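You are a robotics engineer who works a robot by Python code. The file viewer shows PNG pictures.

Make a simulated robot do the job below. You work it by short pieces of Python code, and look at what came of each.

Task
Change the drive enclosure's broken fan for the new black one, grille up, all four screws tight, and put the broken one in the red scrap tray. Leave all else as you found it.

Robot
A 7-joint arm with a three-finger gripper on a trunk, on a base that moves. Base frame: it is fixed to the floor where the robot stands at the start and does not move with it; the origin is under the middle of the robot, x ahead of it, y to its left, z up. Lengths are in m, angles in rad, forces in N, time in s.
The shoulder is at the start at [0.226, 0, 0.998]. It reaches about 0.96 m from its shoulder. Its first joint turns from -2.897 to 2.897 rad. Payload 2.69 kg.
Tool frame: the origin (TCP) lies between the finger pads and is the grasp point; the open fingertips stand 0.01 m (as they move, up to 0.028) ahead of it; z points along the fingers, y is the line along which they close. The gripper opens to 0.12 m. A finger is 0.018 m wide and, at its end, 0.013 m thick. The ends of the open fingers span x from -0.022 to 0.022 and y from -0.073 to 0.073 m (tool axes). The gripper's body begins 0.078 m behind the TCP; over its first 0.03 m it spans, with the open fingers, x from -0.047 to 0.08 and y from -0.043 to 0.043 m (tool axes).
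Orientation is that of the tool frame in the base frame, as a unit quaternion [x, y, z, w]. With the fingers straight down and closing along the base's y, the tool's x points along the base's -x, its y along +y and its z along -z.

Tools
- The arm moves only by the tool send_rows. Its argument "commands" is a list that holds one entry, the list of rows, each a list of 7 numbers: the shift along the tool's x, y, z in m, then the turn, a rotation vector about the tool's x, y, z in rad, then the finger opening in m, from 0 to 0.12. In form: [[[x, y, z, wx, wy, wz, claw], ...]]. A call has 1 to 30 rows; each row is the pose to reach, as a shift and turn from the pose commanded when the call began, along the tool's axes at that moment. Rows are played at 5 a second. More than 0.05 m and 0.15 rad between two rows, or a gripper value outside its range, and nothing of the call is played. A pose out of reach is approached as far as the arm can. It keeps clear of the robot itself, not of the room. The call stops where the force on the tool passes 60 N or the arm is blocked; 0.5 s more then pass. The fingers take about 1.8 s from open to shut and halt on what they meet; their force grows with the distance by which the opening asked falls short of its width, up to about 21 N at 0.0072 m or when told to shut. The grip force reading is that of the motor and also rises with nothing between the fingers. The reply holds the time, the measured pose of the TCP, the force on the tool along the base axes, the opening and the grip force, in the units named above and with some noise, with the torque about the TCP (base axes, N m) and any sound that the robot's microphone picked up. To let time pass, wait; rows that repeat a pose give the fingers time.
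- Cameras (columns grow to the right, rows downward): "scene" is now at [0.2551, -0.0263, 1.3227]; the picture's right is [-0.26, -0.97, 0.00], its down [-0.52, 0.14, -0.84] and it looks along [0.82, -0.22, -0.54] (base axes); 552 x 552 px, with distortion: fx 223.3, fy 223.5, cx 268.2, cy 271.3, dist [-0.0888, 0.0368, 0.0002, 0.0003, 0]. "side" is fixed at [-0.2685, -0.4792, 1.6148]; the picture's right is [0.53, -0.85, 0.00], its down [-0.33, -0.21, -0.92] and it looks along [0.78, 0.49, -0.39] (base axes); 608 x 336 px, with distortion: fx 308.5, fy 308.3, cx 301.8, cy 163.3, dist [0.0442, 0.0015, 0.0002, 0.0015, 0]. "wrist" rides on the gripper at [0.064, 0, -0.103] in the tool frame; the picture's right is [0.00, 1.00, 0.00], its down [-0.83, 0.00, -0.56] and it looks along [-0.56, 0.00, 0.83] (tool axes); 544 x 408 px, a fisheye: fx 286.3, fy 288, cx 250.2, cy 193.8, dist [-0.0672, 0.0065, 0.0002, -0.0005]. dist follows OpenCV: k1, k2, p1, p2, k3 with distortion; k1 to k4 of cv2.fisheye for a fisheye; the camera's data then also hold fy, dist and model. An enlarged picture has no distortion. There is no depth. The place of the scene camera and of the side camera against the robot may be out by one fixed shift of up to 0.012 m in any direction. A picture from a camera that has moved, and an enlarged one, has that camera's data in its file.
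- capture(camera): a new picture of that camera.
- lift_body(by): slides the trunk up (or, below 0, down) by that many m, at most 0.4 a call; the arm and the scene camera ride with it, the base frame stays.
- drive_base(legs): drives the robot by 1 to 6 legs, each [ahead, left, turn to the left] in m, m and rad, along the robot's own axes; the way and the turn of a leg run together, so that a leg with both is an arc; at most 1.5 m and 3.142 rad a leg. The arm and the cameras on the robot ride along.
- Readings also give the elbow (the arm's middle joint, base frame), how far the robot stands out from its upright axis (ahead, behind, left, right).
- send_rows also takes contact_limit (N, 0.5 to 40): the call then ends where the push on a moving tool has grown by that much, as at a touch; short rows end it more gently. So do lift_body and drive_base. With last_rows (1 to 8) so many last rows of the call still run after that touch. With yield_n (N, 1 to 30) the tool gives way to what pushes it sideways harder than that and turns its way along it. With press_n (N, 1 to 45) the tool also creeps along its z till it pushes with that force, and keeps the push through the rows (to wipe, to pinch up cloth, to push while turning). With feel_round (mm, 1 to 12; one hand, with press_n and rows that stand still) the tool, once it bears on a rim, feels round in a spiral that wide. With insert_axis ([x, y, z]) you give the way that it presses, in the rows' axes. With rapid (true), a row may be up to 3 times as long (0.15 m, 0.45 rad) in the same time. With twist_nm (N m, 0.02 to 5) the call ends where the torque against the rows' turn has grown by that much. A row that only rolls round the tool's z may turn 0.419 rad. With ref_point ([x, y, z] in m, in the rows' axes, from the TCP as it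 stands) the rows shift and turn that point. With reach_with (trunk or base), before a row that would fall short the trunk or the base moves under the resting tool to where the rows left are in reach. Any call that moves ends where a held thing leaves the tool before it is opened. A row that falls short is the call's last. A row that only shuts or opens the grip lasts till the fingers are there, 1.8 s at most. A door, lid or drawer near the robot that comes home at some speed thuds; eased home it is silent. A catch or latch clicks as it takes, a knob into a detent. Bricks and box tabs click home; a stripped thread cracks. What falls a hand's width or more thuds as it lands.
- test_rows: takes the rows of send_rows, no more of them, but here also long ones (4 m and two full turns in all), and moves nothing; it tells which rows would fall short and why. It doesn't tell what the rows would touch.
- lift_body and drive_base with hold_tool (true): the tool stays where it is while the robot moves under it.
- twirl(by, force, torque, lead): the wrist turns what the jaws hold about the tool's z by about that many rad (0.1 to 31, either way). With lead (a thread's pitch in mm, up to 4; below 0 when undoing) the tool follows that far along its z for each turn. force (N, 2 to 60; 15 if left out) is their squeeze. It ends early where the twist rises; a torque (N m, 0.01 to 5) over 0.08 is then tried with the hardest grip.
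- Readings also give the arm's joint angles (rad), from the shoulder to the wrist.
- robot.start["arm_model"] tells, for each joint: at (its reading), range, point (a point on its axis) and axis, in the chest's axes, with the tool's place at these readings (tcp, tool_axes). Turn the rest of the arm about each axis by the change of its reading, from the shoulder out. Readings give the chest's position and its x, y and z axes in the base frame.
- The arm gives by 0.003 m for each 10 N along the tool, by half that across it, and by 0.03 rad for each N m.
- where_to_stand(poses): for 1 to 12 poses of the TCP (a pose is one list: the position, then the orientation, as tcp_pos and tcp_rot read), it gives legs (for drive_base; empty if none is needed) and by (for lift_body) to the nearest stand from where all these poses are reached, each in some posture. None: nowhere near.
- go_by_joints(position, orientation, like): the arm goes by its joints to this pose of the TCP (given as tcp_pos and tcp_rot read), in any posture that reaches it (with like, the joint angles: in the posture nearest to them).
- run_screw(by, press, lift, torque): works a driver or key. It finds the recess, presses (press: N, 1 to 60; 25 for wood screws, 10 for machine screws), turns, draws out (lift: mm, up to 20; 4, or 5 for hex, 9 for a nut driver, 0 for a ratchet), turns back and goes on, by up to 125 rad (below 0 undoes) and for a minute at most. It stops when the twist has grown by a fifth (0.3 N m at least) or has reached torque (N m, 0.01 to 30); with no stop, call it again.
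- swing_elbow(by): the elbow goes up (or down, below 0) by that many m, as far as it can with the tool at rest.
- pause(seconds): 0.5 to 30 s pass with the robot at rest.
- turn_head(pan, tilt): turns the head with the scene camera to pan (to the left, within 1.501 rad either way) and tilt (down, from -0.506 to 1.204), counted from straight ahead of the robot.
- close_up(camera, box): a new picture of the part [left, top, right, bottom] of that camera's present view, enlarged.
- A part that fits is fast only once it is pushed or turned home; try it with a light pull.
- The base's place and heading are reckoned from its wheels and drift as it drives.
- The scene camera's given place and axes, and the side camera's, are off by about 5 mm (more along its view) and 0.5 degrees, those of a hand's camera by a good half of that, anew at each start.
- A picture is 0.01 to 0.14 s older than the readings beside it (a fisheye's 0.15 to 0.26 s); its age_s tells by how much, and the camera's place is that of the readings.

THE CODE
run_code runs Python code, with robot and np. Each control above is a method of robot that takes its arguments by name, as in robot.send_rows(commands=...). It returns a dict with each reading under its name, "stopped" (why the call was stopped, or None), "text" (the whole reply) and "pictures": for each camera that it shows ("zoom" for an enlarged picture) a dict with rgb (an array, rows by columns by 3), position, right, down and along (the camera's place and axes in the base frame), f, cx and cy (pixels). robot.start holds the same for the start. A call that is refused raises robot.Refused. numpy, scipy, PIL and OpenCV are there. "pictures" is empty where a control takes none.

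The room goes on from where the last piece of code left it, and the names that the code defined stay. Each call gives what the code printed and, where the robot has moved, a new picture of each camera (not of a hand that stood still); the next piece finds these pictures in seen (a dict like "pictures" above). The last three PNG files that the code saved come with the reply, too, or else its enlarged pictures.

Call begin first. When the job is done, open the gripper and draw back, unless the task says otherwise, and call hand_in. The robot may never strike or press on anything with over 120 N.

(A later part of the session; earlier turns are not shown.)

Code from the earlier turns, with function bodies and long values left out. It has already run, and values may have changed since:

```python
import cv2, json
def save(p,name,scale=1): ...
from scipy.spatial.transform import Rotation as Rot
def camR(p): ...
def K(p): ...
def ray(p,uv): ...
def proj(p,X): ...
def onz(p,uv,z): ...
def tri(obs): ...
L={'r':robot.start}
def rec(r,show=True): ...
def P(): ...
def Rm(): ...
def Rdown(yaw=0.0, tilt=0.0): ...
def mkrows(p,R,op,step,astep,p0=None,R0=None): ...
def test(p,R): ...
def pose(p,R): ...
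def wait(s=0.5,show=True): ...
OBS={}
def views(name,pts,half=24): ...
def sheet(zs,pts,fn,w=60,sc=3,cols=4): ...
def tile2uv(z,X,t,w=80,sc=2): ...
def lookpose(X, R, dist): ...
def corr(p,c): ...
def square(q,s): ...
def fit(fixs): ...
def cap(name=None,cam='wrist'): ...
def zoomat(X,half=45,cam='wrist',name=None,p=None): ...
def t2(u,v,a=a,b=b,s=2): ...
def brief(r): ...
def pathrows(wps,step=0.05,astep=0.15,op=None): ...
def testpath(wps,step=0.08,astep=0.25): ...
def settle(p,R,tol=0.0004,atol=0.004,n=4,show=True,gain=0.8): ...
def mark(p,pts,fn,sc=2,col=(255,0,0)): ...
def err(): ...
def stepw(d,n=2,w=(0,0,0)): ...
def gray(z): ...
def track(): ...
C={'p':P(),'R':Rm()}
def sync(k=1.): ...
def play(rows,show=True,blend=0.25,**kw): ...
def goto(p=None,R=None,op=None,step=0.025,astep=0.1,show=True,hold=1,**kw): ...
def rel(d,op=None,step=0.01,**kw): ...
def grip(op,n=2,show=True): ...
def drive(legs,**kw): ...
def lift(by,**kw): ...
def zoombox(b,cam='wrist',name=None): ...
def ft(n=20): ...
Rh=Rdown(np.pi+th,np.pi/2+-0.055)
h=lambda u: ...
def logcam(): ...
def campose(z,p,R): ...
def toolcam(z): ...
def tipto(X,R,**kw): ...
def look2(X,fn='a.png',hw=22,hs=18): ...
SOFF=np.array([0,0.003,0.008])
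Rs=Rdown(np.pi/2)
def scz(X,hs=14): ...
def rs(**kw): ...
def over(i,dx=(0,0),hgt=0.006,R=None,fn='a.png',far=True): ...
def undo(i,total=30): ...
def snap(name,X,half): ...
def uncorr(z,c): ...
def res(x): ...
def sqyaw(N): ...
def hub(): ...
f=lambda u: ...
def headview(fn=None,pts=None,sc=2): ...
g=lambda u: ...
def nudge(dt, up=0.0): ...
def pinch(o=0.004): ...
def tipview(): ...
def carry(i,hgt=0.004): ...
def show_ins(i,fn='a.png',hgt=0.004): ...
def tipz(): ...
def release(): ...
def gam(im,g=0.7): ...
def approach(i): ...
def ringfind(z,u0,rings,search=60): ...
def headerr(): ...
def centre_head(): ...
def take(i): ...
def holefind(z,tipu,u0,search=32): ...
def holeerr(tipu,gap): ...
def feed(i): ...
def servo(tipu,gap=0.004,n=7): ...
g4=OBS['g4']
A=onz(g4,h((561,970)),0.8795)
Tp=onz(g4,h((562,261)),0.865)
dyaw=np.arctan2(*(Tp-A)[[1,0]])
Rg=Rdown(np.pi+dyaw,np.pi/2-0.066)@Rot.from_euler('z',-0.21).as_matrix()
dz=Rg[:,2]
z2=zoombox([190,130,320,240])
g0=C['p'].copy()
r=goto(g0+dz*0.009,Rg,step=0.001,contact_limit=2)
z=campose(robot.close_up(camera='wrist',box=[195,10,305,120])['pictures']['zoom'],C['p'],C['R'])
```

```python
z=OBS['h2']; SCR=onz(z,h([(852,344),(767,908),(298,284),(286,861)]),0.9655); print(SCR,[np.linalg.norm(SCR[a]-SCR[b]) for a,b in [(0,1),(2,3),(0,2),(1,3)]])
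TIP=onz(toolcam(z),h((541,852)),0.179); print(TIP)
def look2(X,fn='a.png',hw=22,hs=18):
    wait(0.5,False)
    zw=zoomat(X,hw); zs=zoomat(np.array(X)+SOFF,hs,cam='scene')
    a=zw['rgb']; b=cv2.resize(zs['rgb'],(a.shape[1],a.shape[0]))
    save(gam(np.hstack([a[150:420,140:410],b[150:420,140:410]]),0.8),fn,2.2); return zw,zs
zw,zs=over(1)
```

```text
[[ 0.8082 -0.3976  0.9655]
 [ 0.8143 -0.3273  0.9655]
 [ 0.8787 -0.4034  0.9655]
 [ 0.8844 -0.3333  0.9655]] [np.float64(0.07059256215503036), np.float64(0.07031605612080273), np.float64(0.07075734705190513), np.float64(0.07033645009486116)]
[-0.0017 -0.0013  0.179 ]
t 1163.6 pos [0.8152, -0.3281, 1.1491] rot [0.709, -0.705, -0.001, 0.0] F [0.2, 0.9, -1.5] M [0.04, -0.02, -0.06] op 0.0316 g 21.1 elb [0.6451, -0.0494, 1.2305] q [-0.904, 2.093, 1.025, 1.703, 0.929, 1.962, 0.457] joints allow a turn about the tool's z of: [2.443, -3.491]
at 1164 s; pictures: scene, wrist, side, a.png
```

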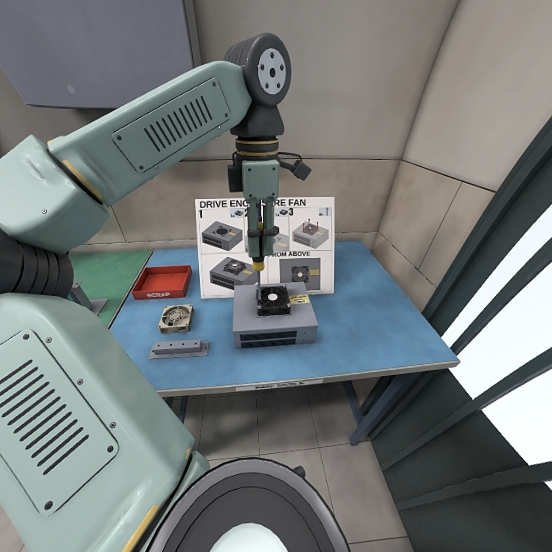

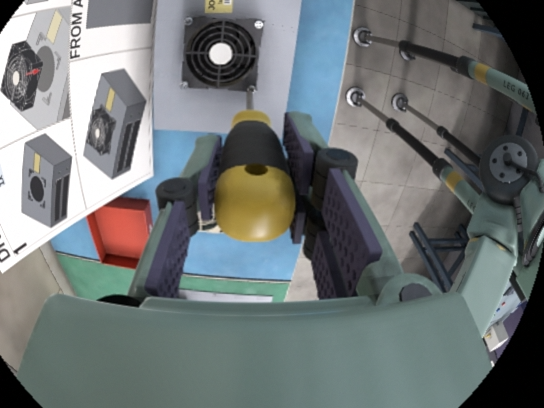

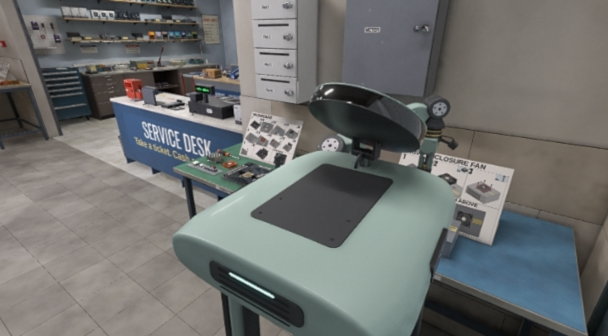

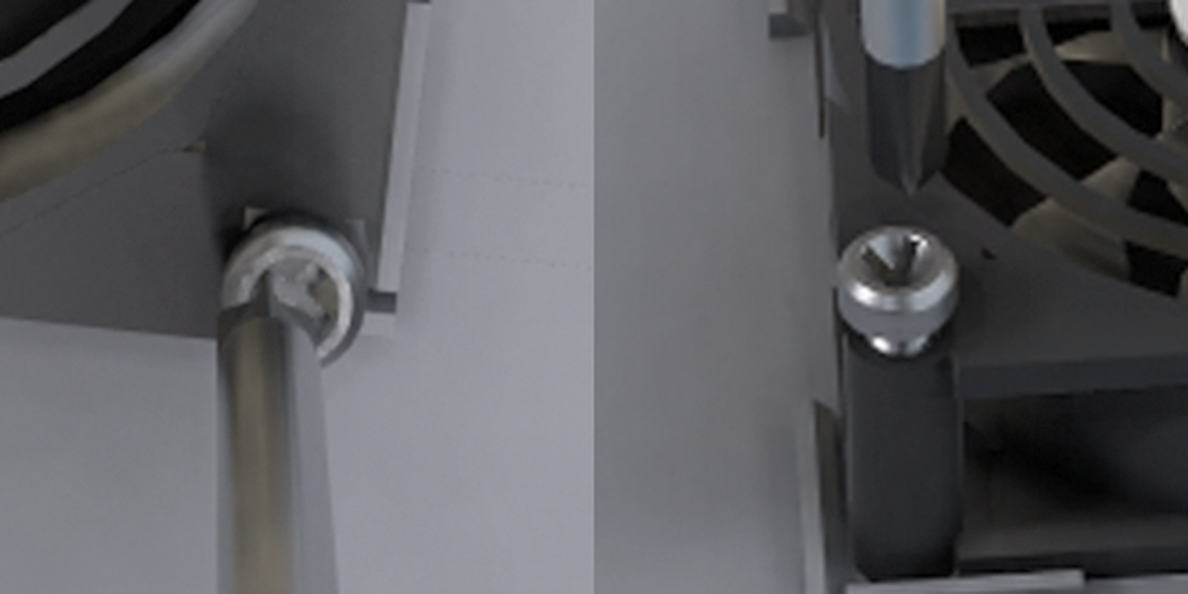

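```python
rel([-0.0015,0.001,0.003],show=False); rel([0,0,-0.003],show=False)
ims=[scz(SCR[1])]
r=rs(by=12,press=10,lift=4); ims.append(scz(SCR[1])); print(r['text'].split('head pan')[1])
save(gam(np.hstack([i[150:450,170:380] for i in ims])),'a.png',1.8)
```

```text
t 1223.9 pos [0.8142, -0.3269, 1.1412] rot [-0.677, 0.736, 0.005, -0.003] F [-0.4, 0.4, -1.3] M [-0.03, 0.02, -0.01] op 0.0316 g 20.9 elb [0.6644, -0.0493, 1.205] q [-0.86, 2.005, 0.984, 1.724, 0.983, 2.025, 0.489] turned: 11.973
wall 67.8 stopped None
, tilt: [-0.15, 0.649]
turned: 11.973
at 1224 s; pictures: scene, wrist, side, a.png
```

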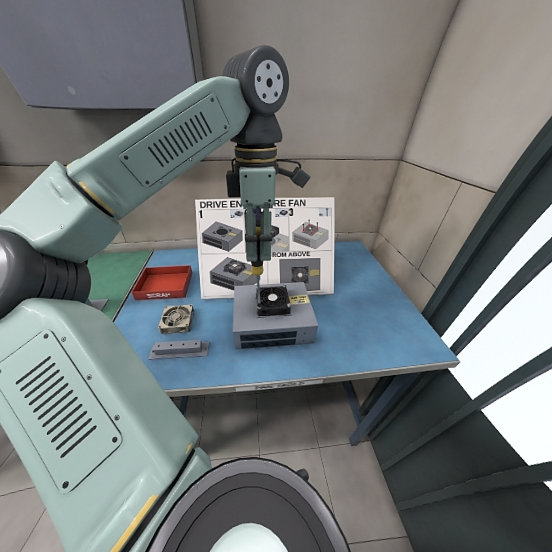

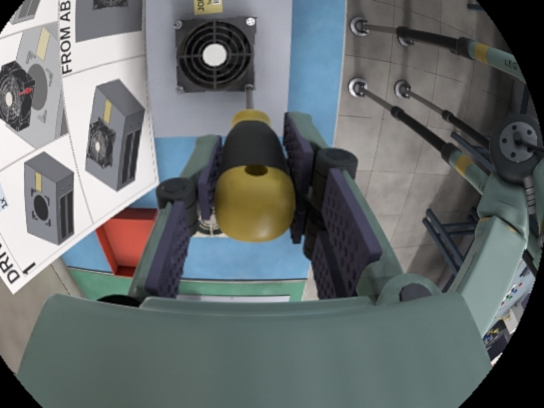

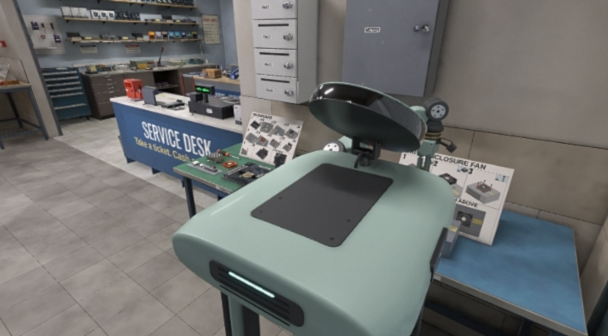

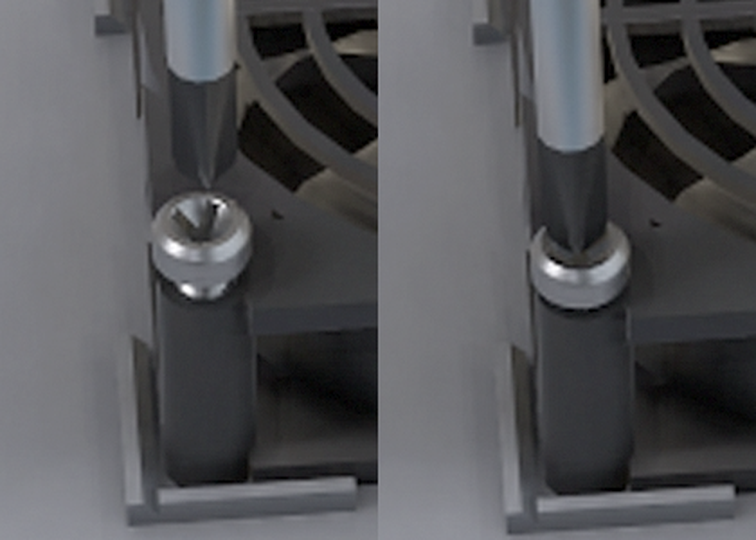

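```python
r=rs(by=20,press=10,lift=4); ims.append(scz(SCR[1])); print(r['text'].split('head pan')[1])
save(gam(np.hstack([i[150:450,170:380] for i in ims])),'a.png',1.8)
```

```text
t 1273.4 pos [0.8123, -0.326, 1.1443] rot [0.834, -0.552, -0.008, 0.002] F [0.0, 0.3, -0.4] M [0.0, 0.0, 0.03] op 0.0316 g 21.2 elb [0.663, -0.0509, 1.206] q [-0.86, 2.018, 0.986, 1.712, 0.974, 2.028, 0.01] turned: 11.31
wall 66.0 stopped None
, tilt: [-0.15, 0.649]
turned: 11.31
at 1273 s; pictures: scene, wrist, side, a.png
```

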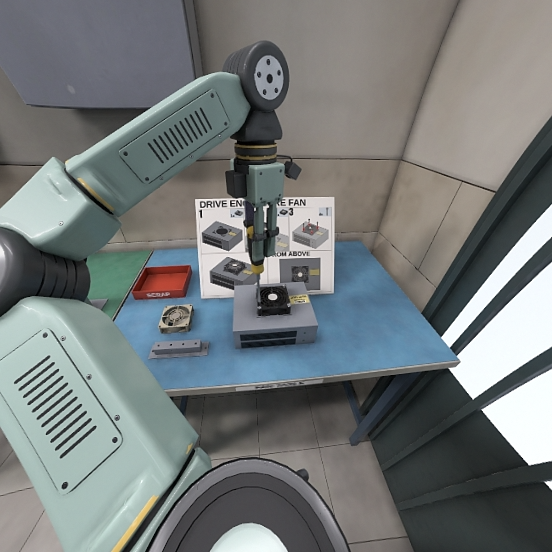

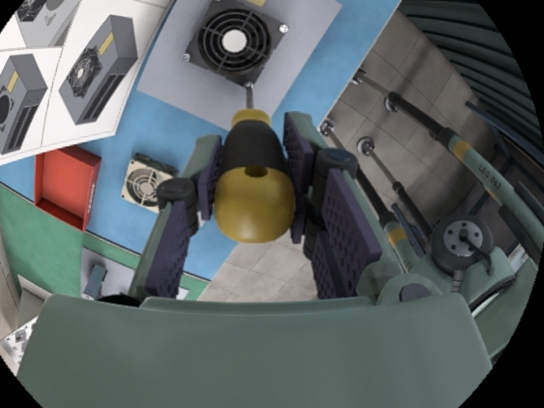

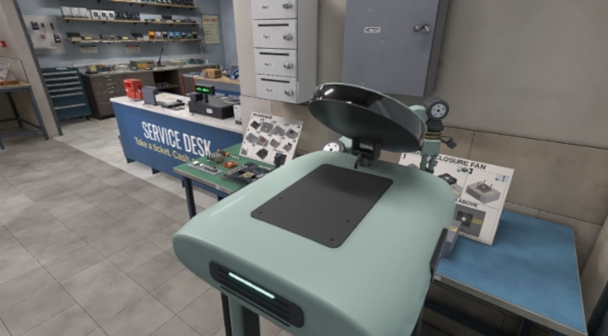

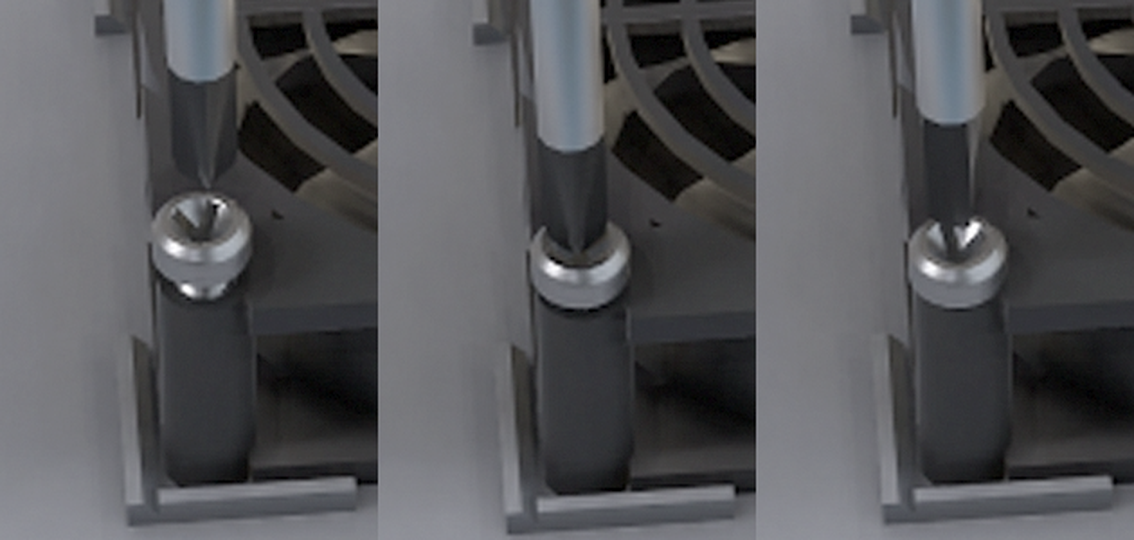

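```python
r=rs(by=10,press=10,lift=4); ims.append(scz(SCR[1])); print(r['text'].split('head pan')[1])
save(gam(np.hstack([i[150:450,170:380] for i in ims])),'a.png',1.8)
```

```text
t 1297.1 pos [0.8149, -0.3261, 1.1417] rot [0.886, -0.464, -0.01, 0.002] F [-0.6, 0.3, -0.6] M [-0.02, 0.0, 0.02] op 0.0316 g 21.1 elb [0.6629, -0.0477, 1.2049] q [-0.862, 2.016, 0.995, 1.716, 0.974, 2.021, -0.194] turned: 4.817 | stopped: it turns no further
wall 25.1 stopped it turns no further
, tilt: [-0.15, 0.649]
turned: 4.817
stopped: it turns no further
at 1297 s; pictures: scene, wrist, side, a.png
```

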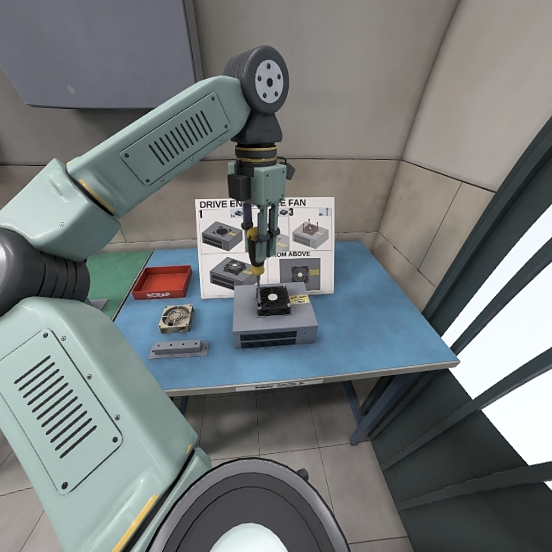

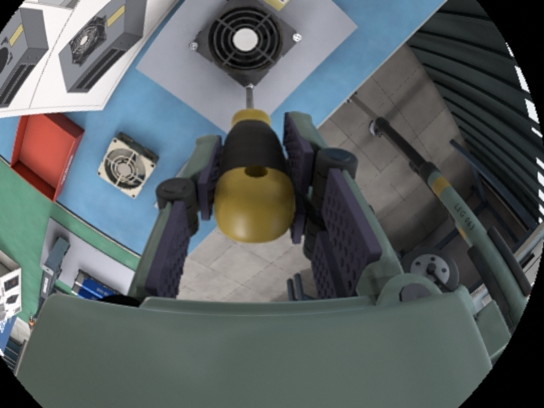

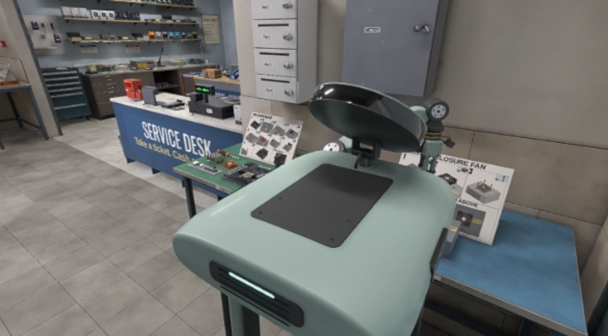

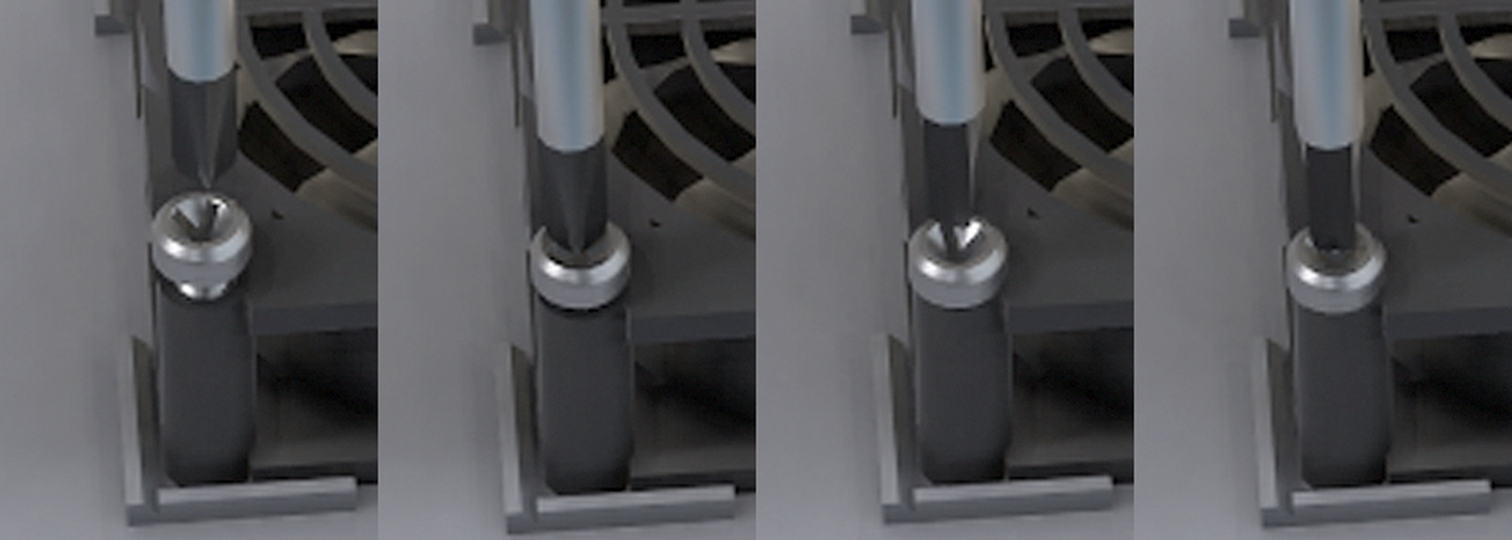

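```python
zw,zs=over(2,dx=(-0.0005,0.0005))
```

```text
t 1301.3 pos [0.8749, -0.4042, 1.1508] rot [0.709, -0.705, 0.002, 0.002] F [-0.5, 0.5, -1.0] M [0.0, 0.02, -0.01] op 0.0316 g 21.1 elb [0.7079, -0.1286, 1.224] q [-0.579, 2.073, 1.147, 1.443, 1.072, 1.998, 0.449] joints allow a turn about the tool's z of: [2.443, -3.491]
at 1302 s; pictures: scene, wrist, side, a.png
```

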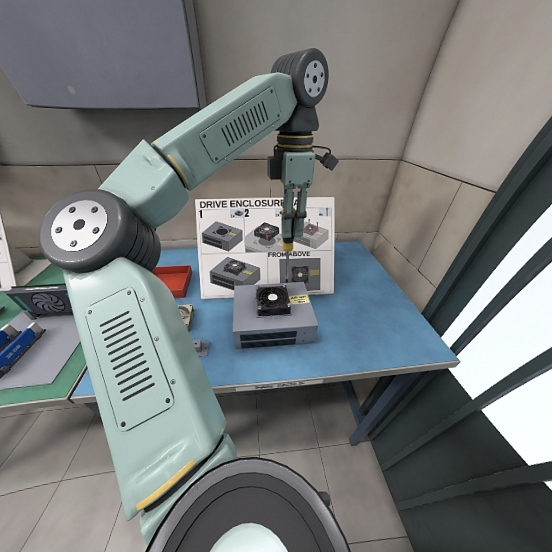

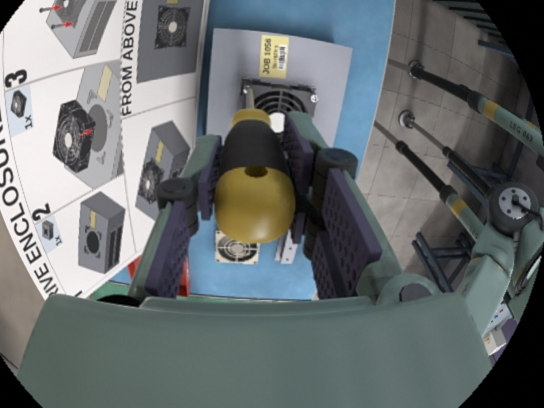

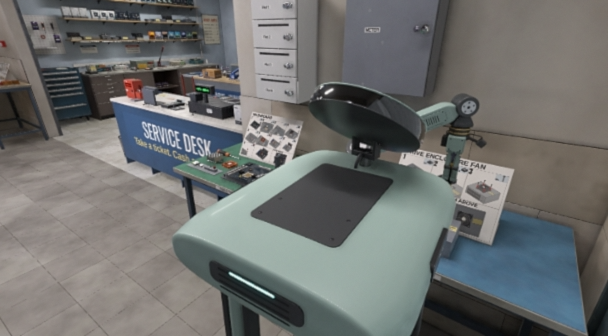

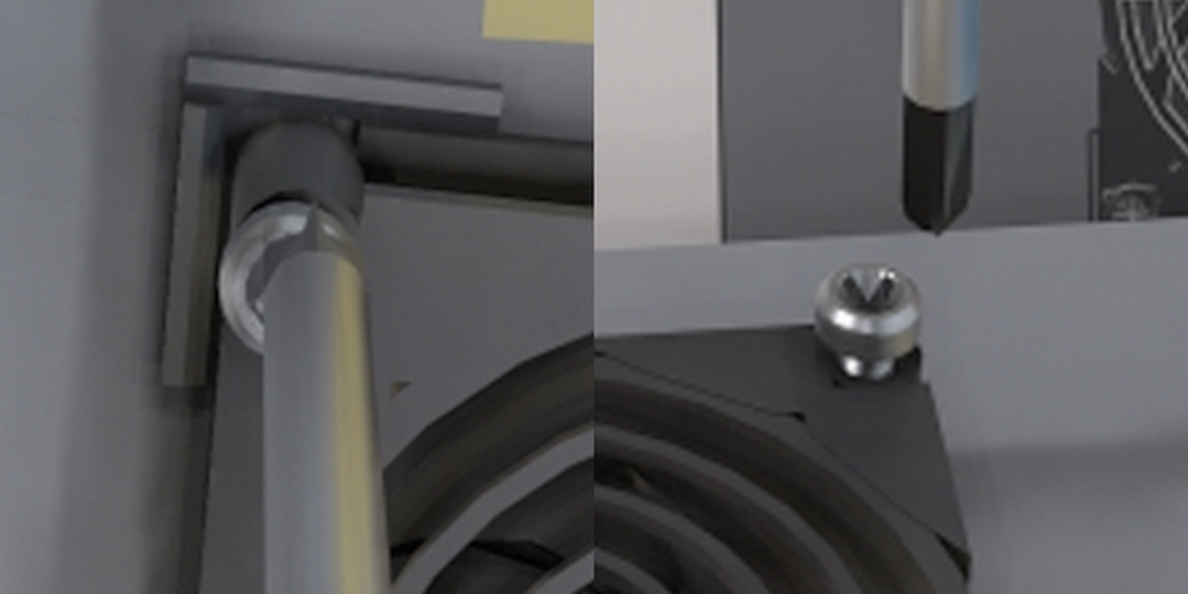

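```python
z=zoombox([200,70,300,170]); save(np.hstack([OBS['held3z']['rgb'],gam(z['rgb'])]),'b.png')
print(C['p'],P(),Rot.from_matrix(C['R']@Rs.T).as_rotvec(),Rot.from_matrix(Rm()@Rs.T).as_rotvec(),L['r']['robot x, y, heading'])
zw,zs=over(2,dx=(0.0008,0.0055),far=False)
```

```text
[ 0.8764 -0.4045  1.1506] [ 0.8749 -0.4046  1.1507] [-0.0014  0.      0.0014] [-0.0057  0.      0.0057] [0.1999, -0.2568, -0.032]
t 1303.0 pos [0.877, -0.4004, 1.1505] rot [-0.706, 0.708, 0.001, 0.002] F [1.0, 0.3, -1.5] M [-0.02, 0.03, 0.01] op 0.0316 g 21.2 elb [0.7055, -0.1306, 1.2189] q [-0.585, 2.073, 1.148, 1.445, 1.079, 2.004, 0.464] joints allow a turn about the tool's z of: [2.443, -3.491]
at 1304 s; pictures: scene, wrist, side, b.png, a.png
```

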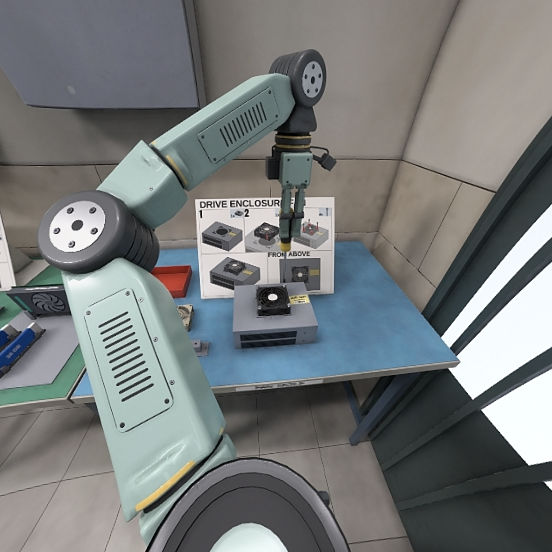

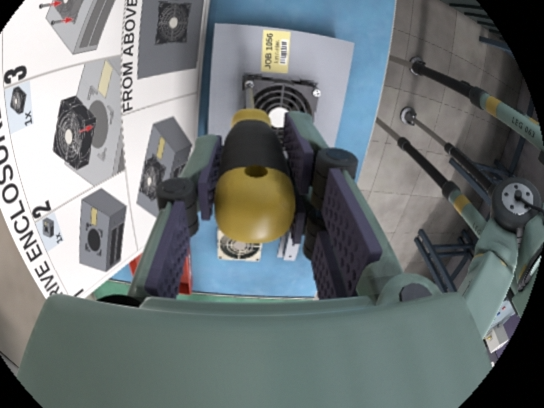

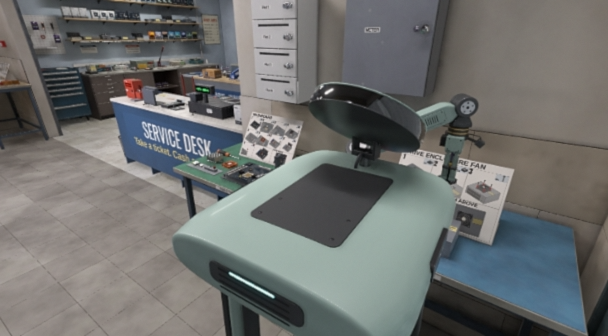

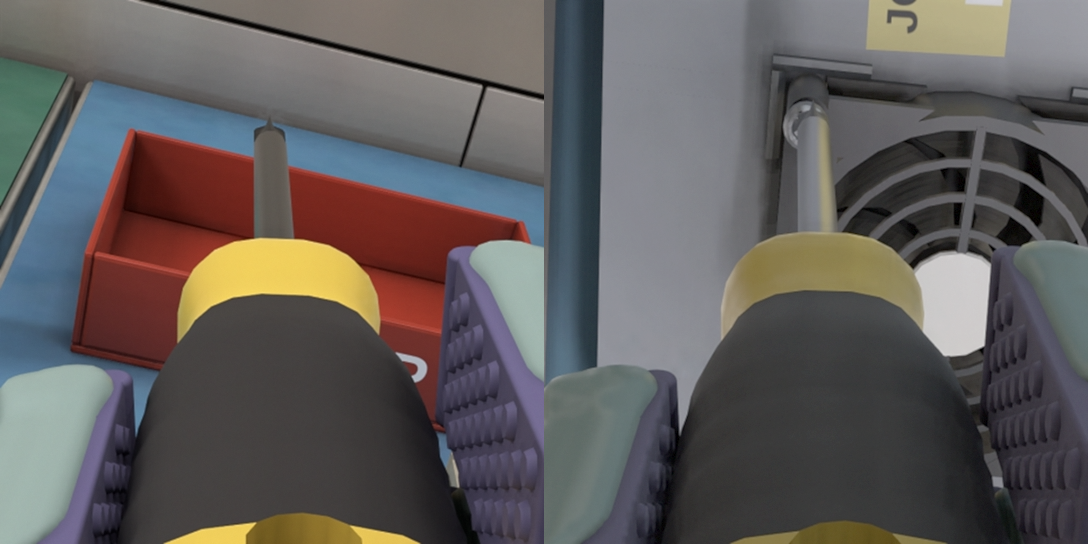

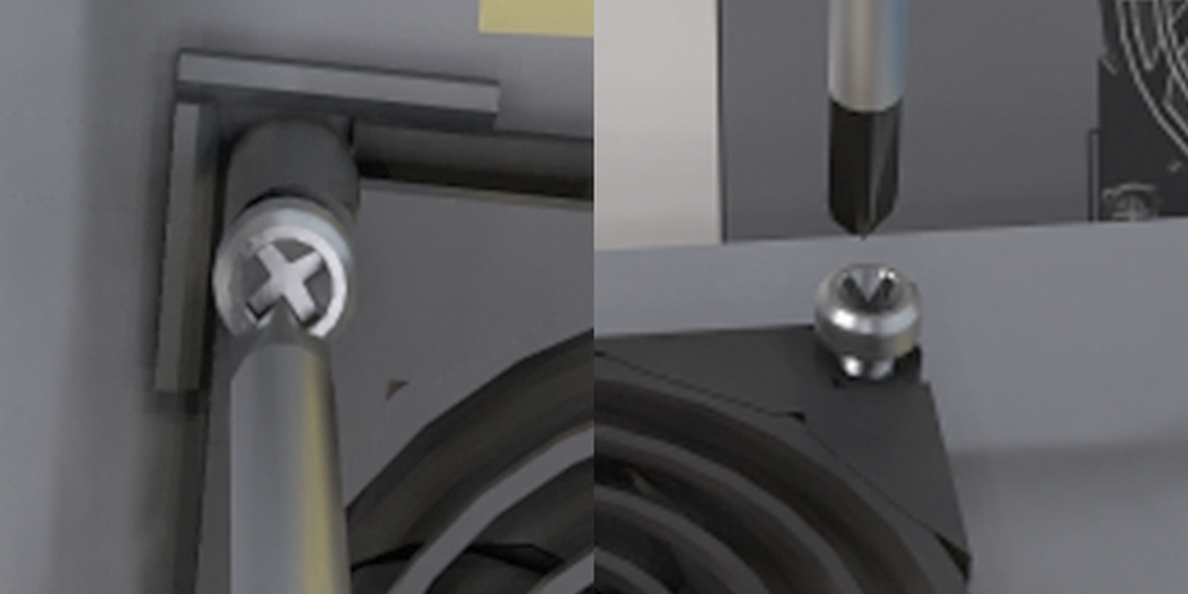

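```python
TIP=TIP+[0.0037,0,0]
def tighten(i,fn='a.png',n=4):
    ims=[scz(SCR[i])]; done=0
    for k in range(n):
        r=rs(by=20,press=10,lift=4); done+=r['turned']; ims.append(scz(SCR[i]))
        if r['stopped'] or done>40 or len(r['text'].split('turned')[1])>12: break
    save(gam(np.hstack([i[150:450,170:380] for i in ims])),fn,1.6); print('done',done)
tighten(2)
```

```text
t 1366.4 pos [0.8794, -0.4035, 1.1441] rot [0.104, 0.994, 0.004, 0.008] F [0.7, 0.3, -2.2] M [-0.01, 0.02, 0.0] op 0.0316 g 20.9 elb [0.7159, -0.1331, 1.2035] q [-0.562, 2.026, 1.11, 1.461, 1.136, 2.03, 2.213] turned: 14.992
wall 69.1 stopped None
t 1407.7 pos [0.8774, -0.4032, 1.1381] rot [-0.085, 0.996, 0.004, 0.01] F [-0.7, 0.7, 0.3] M [-0.02, 0.13, 0.01] op 0.0316 g 20.7 elb [0.7205, -0.1277, 1.2011] q [-0.567, 2.009, 1.107, 1.487, 1.147, 2.026, 1.822] turned: 12.27 | stopped: the twist has grown
wall 49.8 stopped the twist has grown
done 27.262
at 1408 s; pictures: scene, wrist, side, a.png
```

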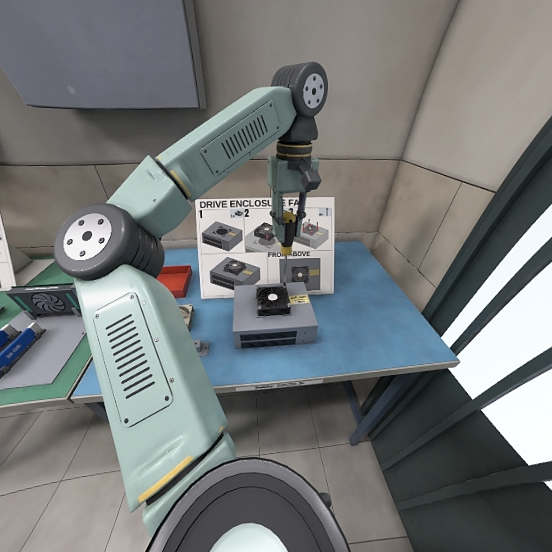

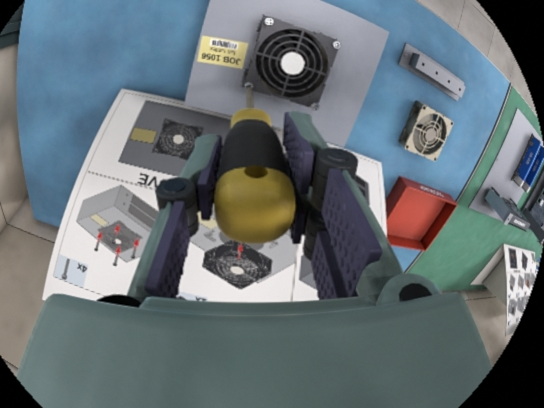

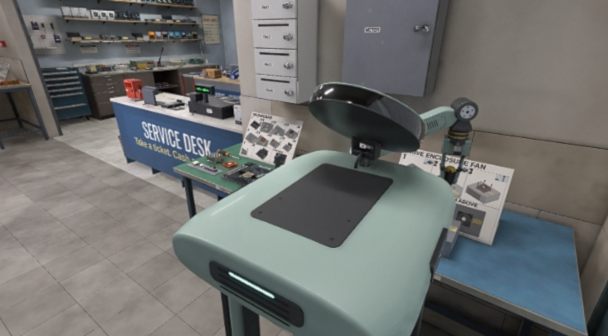

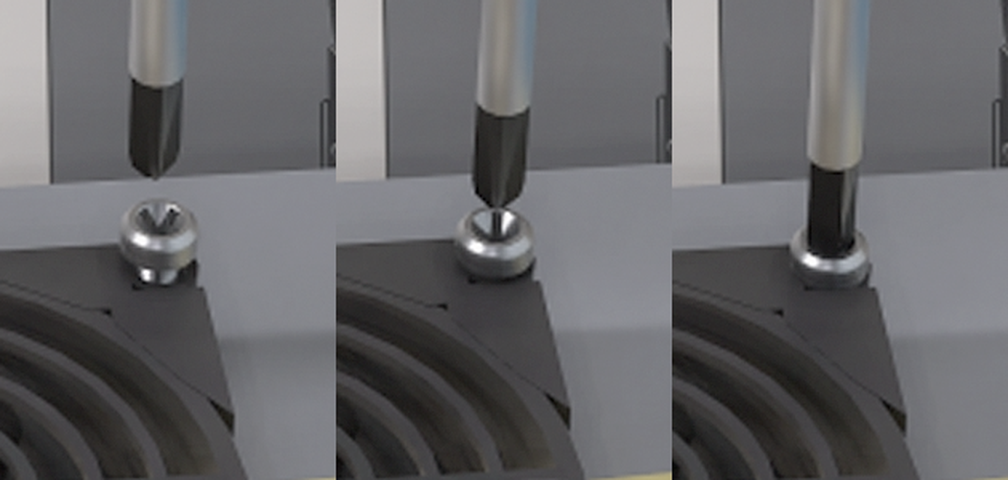

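```python
zw,zs=over(0,dx=(0,0.001))
```

```text
t 1412.6 pos [0.8074, -0.3944, 1.1503] rot [-0.706, 0.709, -0.001, 0.002] F [-0.9, 0.0, -1.2] M [-0.02, -0.05, 0.0] op 0.0316 g 20.7 elb [0.6679, -0.0895, 1.2417] q [-0.757, 2.149, 1.08, 1.677, 0.902, 1.911, 0.356] joints allow a turn about the tool's z of: [2.618, -3.316]
at 1413 s; pictures: scene, wrist, side, a.png
```

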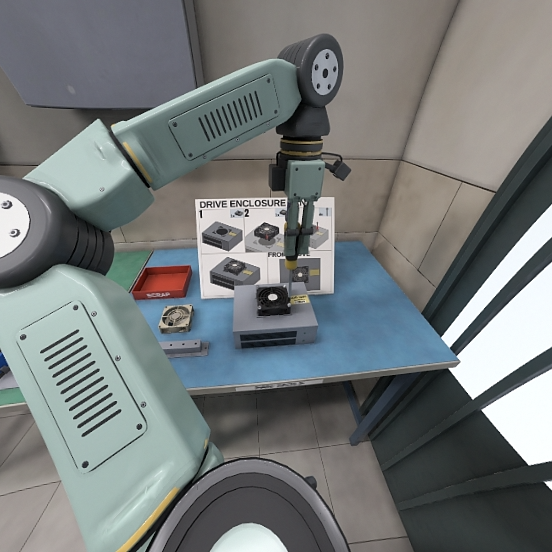

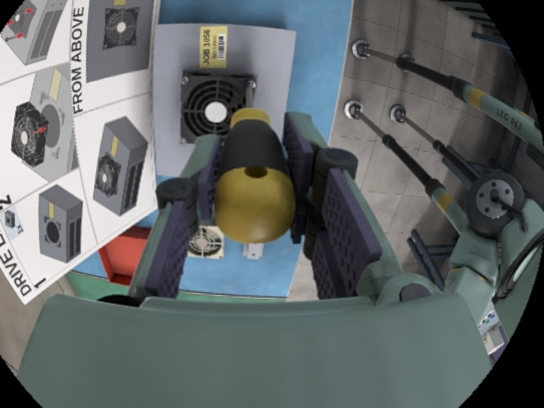

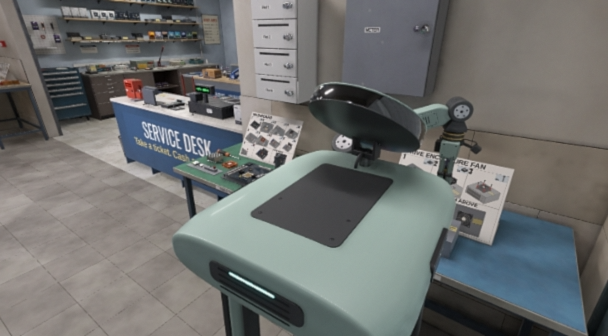

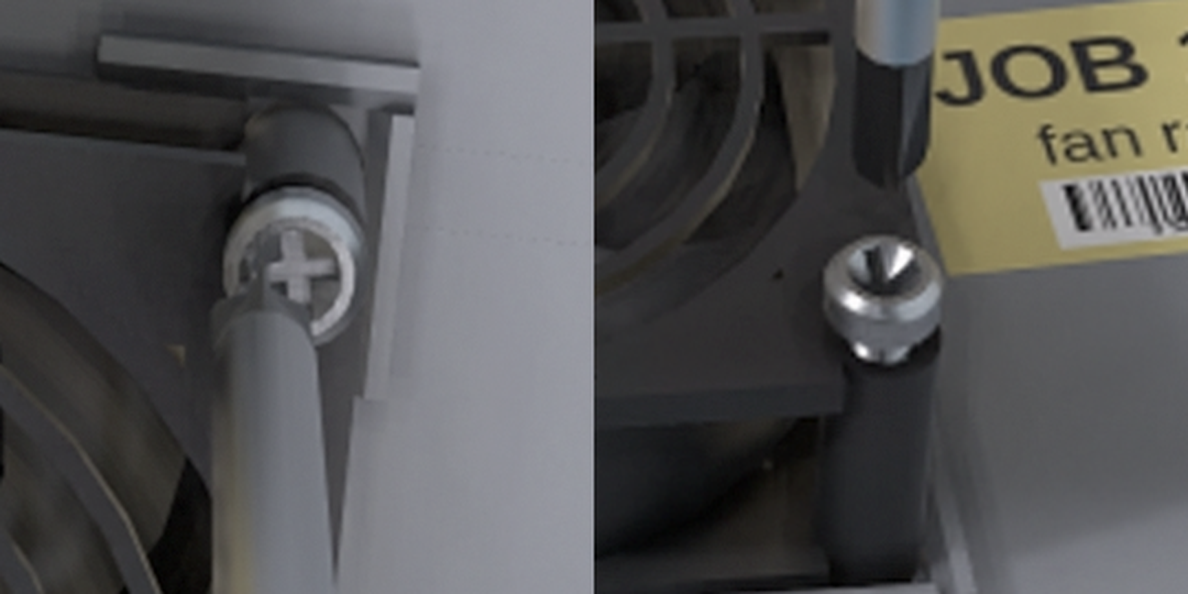

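```python
rel([-0.0018,0.0003,0.003],show=False); rel([0,0,-0.003],show=False)
tighten(0)
zw,zs=over(3,dx=(-0.0005,0.001),fn='b.png')
```

```text
t 1473.7 pos [0.8078, -0.3962, 1.1448] rot [0.221, 0.975, 0.003, 0.011] F [0.4, 0.1, -0.3] M [-0.01, -0.04, -0.04] op 0.0316 g 20.8 elb [0.7019, -0.0998, 1.2055] q [-0.665, 2.0, 0.981, 1.705, 1.028, 2.028, 2.26] turned: 8.43
wall 56.5 stopped None
t 1522.6 pos [0.8078, -0.3967, 1.1414] rot [0.05, 0.999, 0.004, 0.009] F [0.5, -0.3, -0.2] M [0.01, 0.02, -0.04] op 0.0316 g 20.8 elb [0.7009, -0.0989, 1.2009] q [-0.663, 2.007, 0.991, 1.702, 1.025, 2.026, 1.915] turned: 15.9
wall 55.7 stopped None
t 1530.7 pos [0.8069, -0.3959, 1.1373] rot [0.856, -0.517, -0.006, 0.002] F [-0.7, 0.3, 0.5] M [-0.01, 0.0, -0.01] op 0.0316 g 20.7 elb [0.6995, -0.0943, 1.2063] q [-0.677, 2.016, 1.012, 1.696, 0.991, 2.009, -0.225] turned: 0.506 | stopped: the twist has grown
wall 18.3 stopped the twist has grown
done 24.836
t 1535.4 pos [0.8845, -0.33, 1.1498] rot [-0.707, 0.707, 0.0, -0.003] F [-0.3, -0.1, -0.8] M [0.02, 0.02, -0.01] op 0.0316 g 20.9 elb [0.6799, -0.0824, 1.2214] q [-0.759, 2.079, 1.136, 1.47, 1.052, 1.998, 0.6] joints allow a turn about the tool's z of: [2.269, -3.665]
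at 1536 s; pictures: scene, wrist, side, a.png, b.png
```

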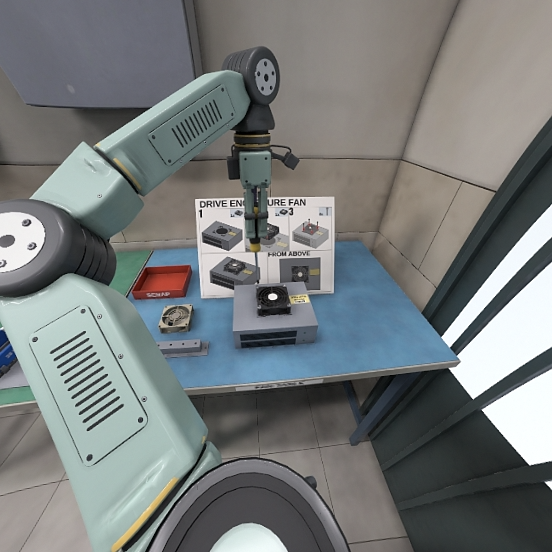

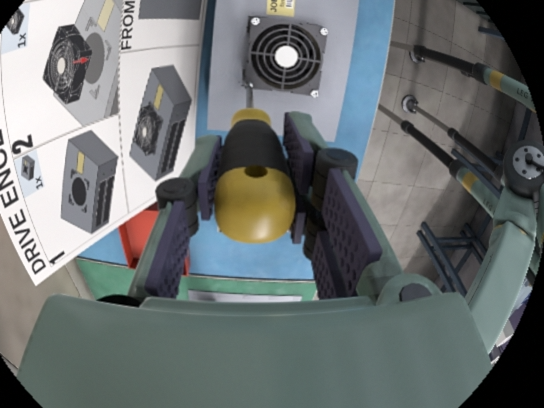

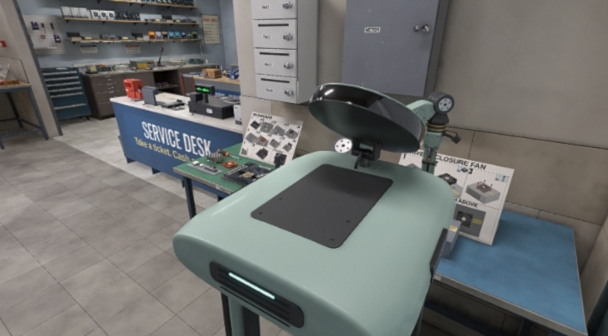

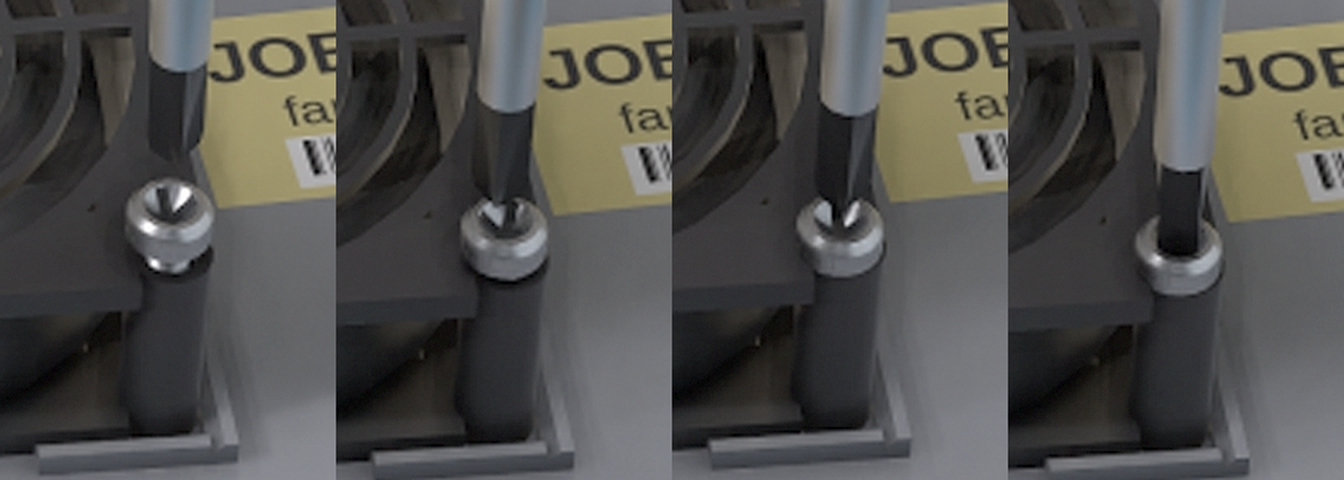

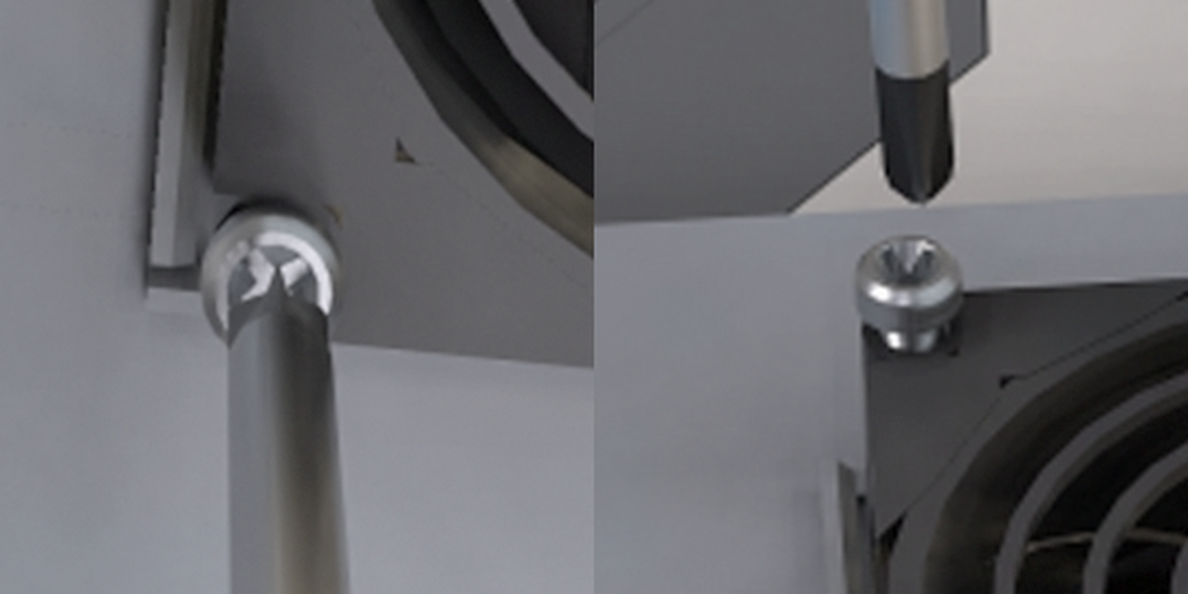

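```python
rel([0.0003,0.0012,0.003],show=False); rel([0,0,-0.003],show=False)
tighten(3)
rel([0,0,0.02],step=0.004,show=False)
tipto([0.846,-0.347,0.989],Rs,astep=0.14); wait(0.5,False)
z=campose(robot.close_up(camera='wrist',box=[195,10,305,120])['pictures']['zoom'],C['p'],C['R']); OBS['h3']=z
save(gam(z['rgb']),'b.png',2)
save(gam(zoomat(SCR.mean(0)+SOFF,28,cam='scene')['rgb']),'c.png',1.8)
```

```text
t 1598.7 pos [0.8859, -0.332, 1.1444] rot [0.028, 1.0, 0.005, 0.008] F [0.5, 0.0, -1.7] M [0.02, 0.02, 0.01] op 0.0316 g 20.8 elb [0.6893, -0.0836, 1.2055] q [-0.733, 2.026, 1.096, 1.492, 1.119, 2.03, 2.19] turned: 15.324
wall 63.8 stopped None
t 1641.1 pos [0.8864, -0.3323, 1.1417] rot [-0.11, 0.994, 0.005, 0.007] F [-0.1, -0.1, 0.1] M [-0.03, 0.0, 0.01] op 0.0316 g 20.5 elb [0.6865, -0.0812, 1.2058] q [-0.735, 2.026, 1.1, 1.499, 1.119, 2.028, 1.915] turned: 12.706 | stopped: it turns no further
wall 48.0 stopped it turns no further
done 28.03
t 1645.1 pos [0.8441, -0.3479, 1.1675] rot [0.708, -0.706, 0.0, -0.003] F [-0.3, -0.2, -0.9] M [0.0, 0.03, -0.01] op 0.0316 g 21.4 elb [0.6538, -0.0801, 1.2414] q [-0.815, 2.162, 1.1, 1.553, 0.935, 1.97, 0.52] joints allow a turn about the tool's z of: [2.443, -3.491]
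at 1646 s; pictures: scene, wrist, side, a.png, b.png, c.png
```

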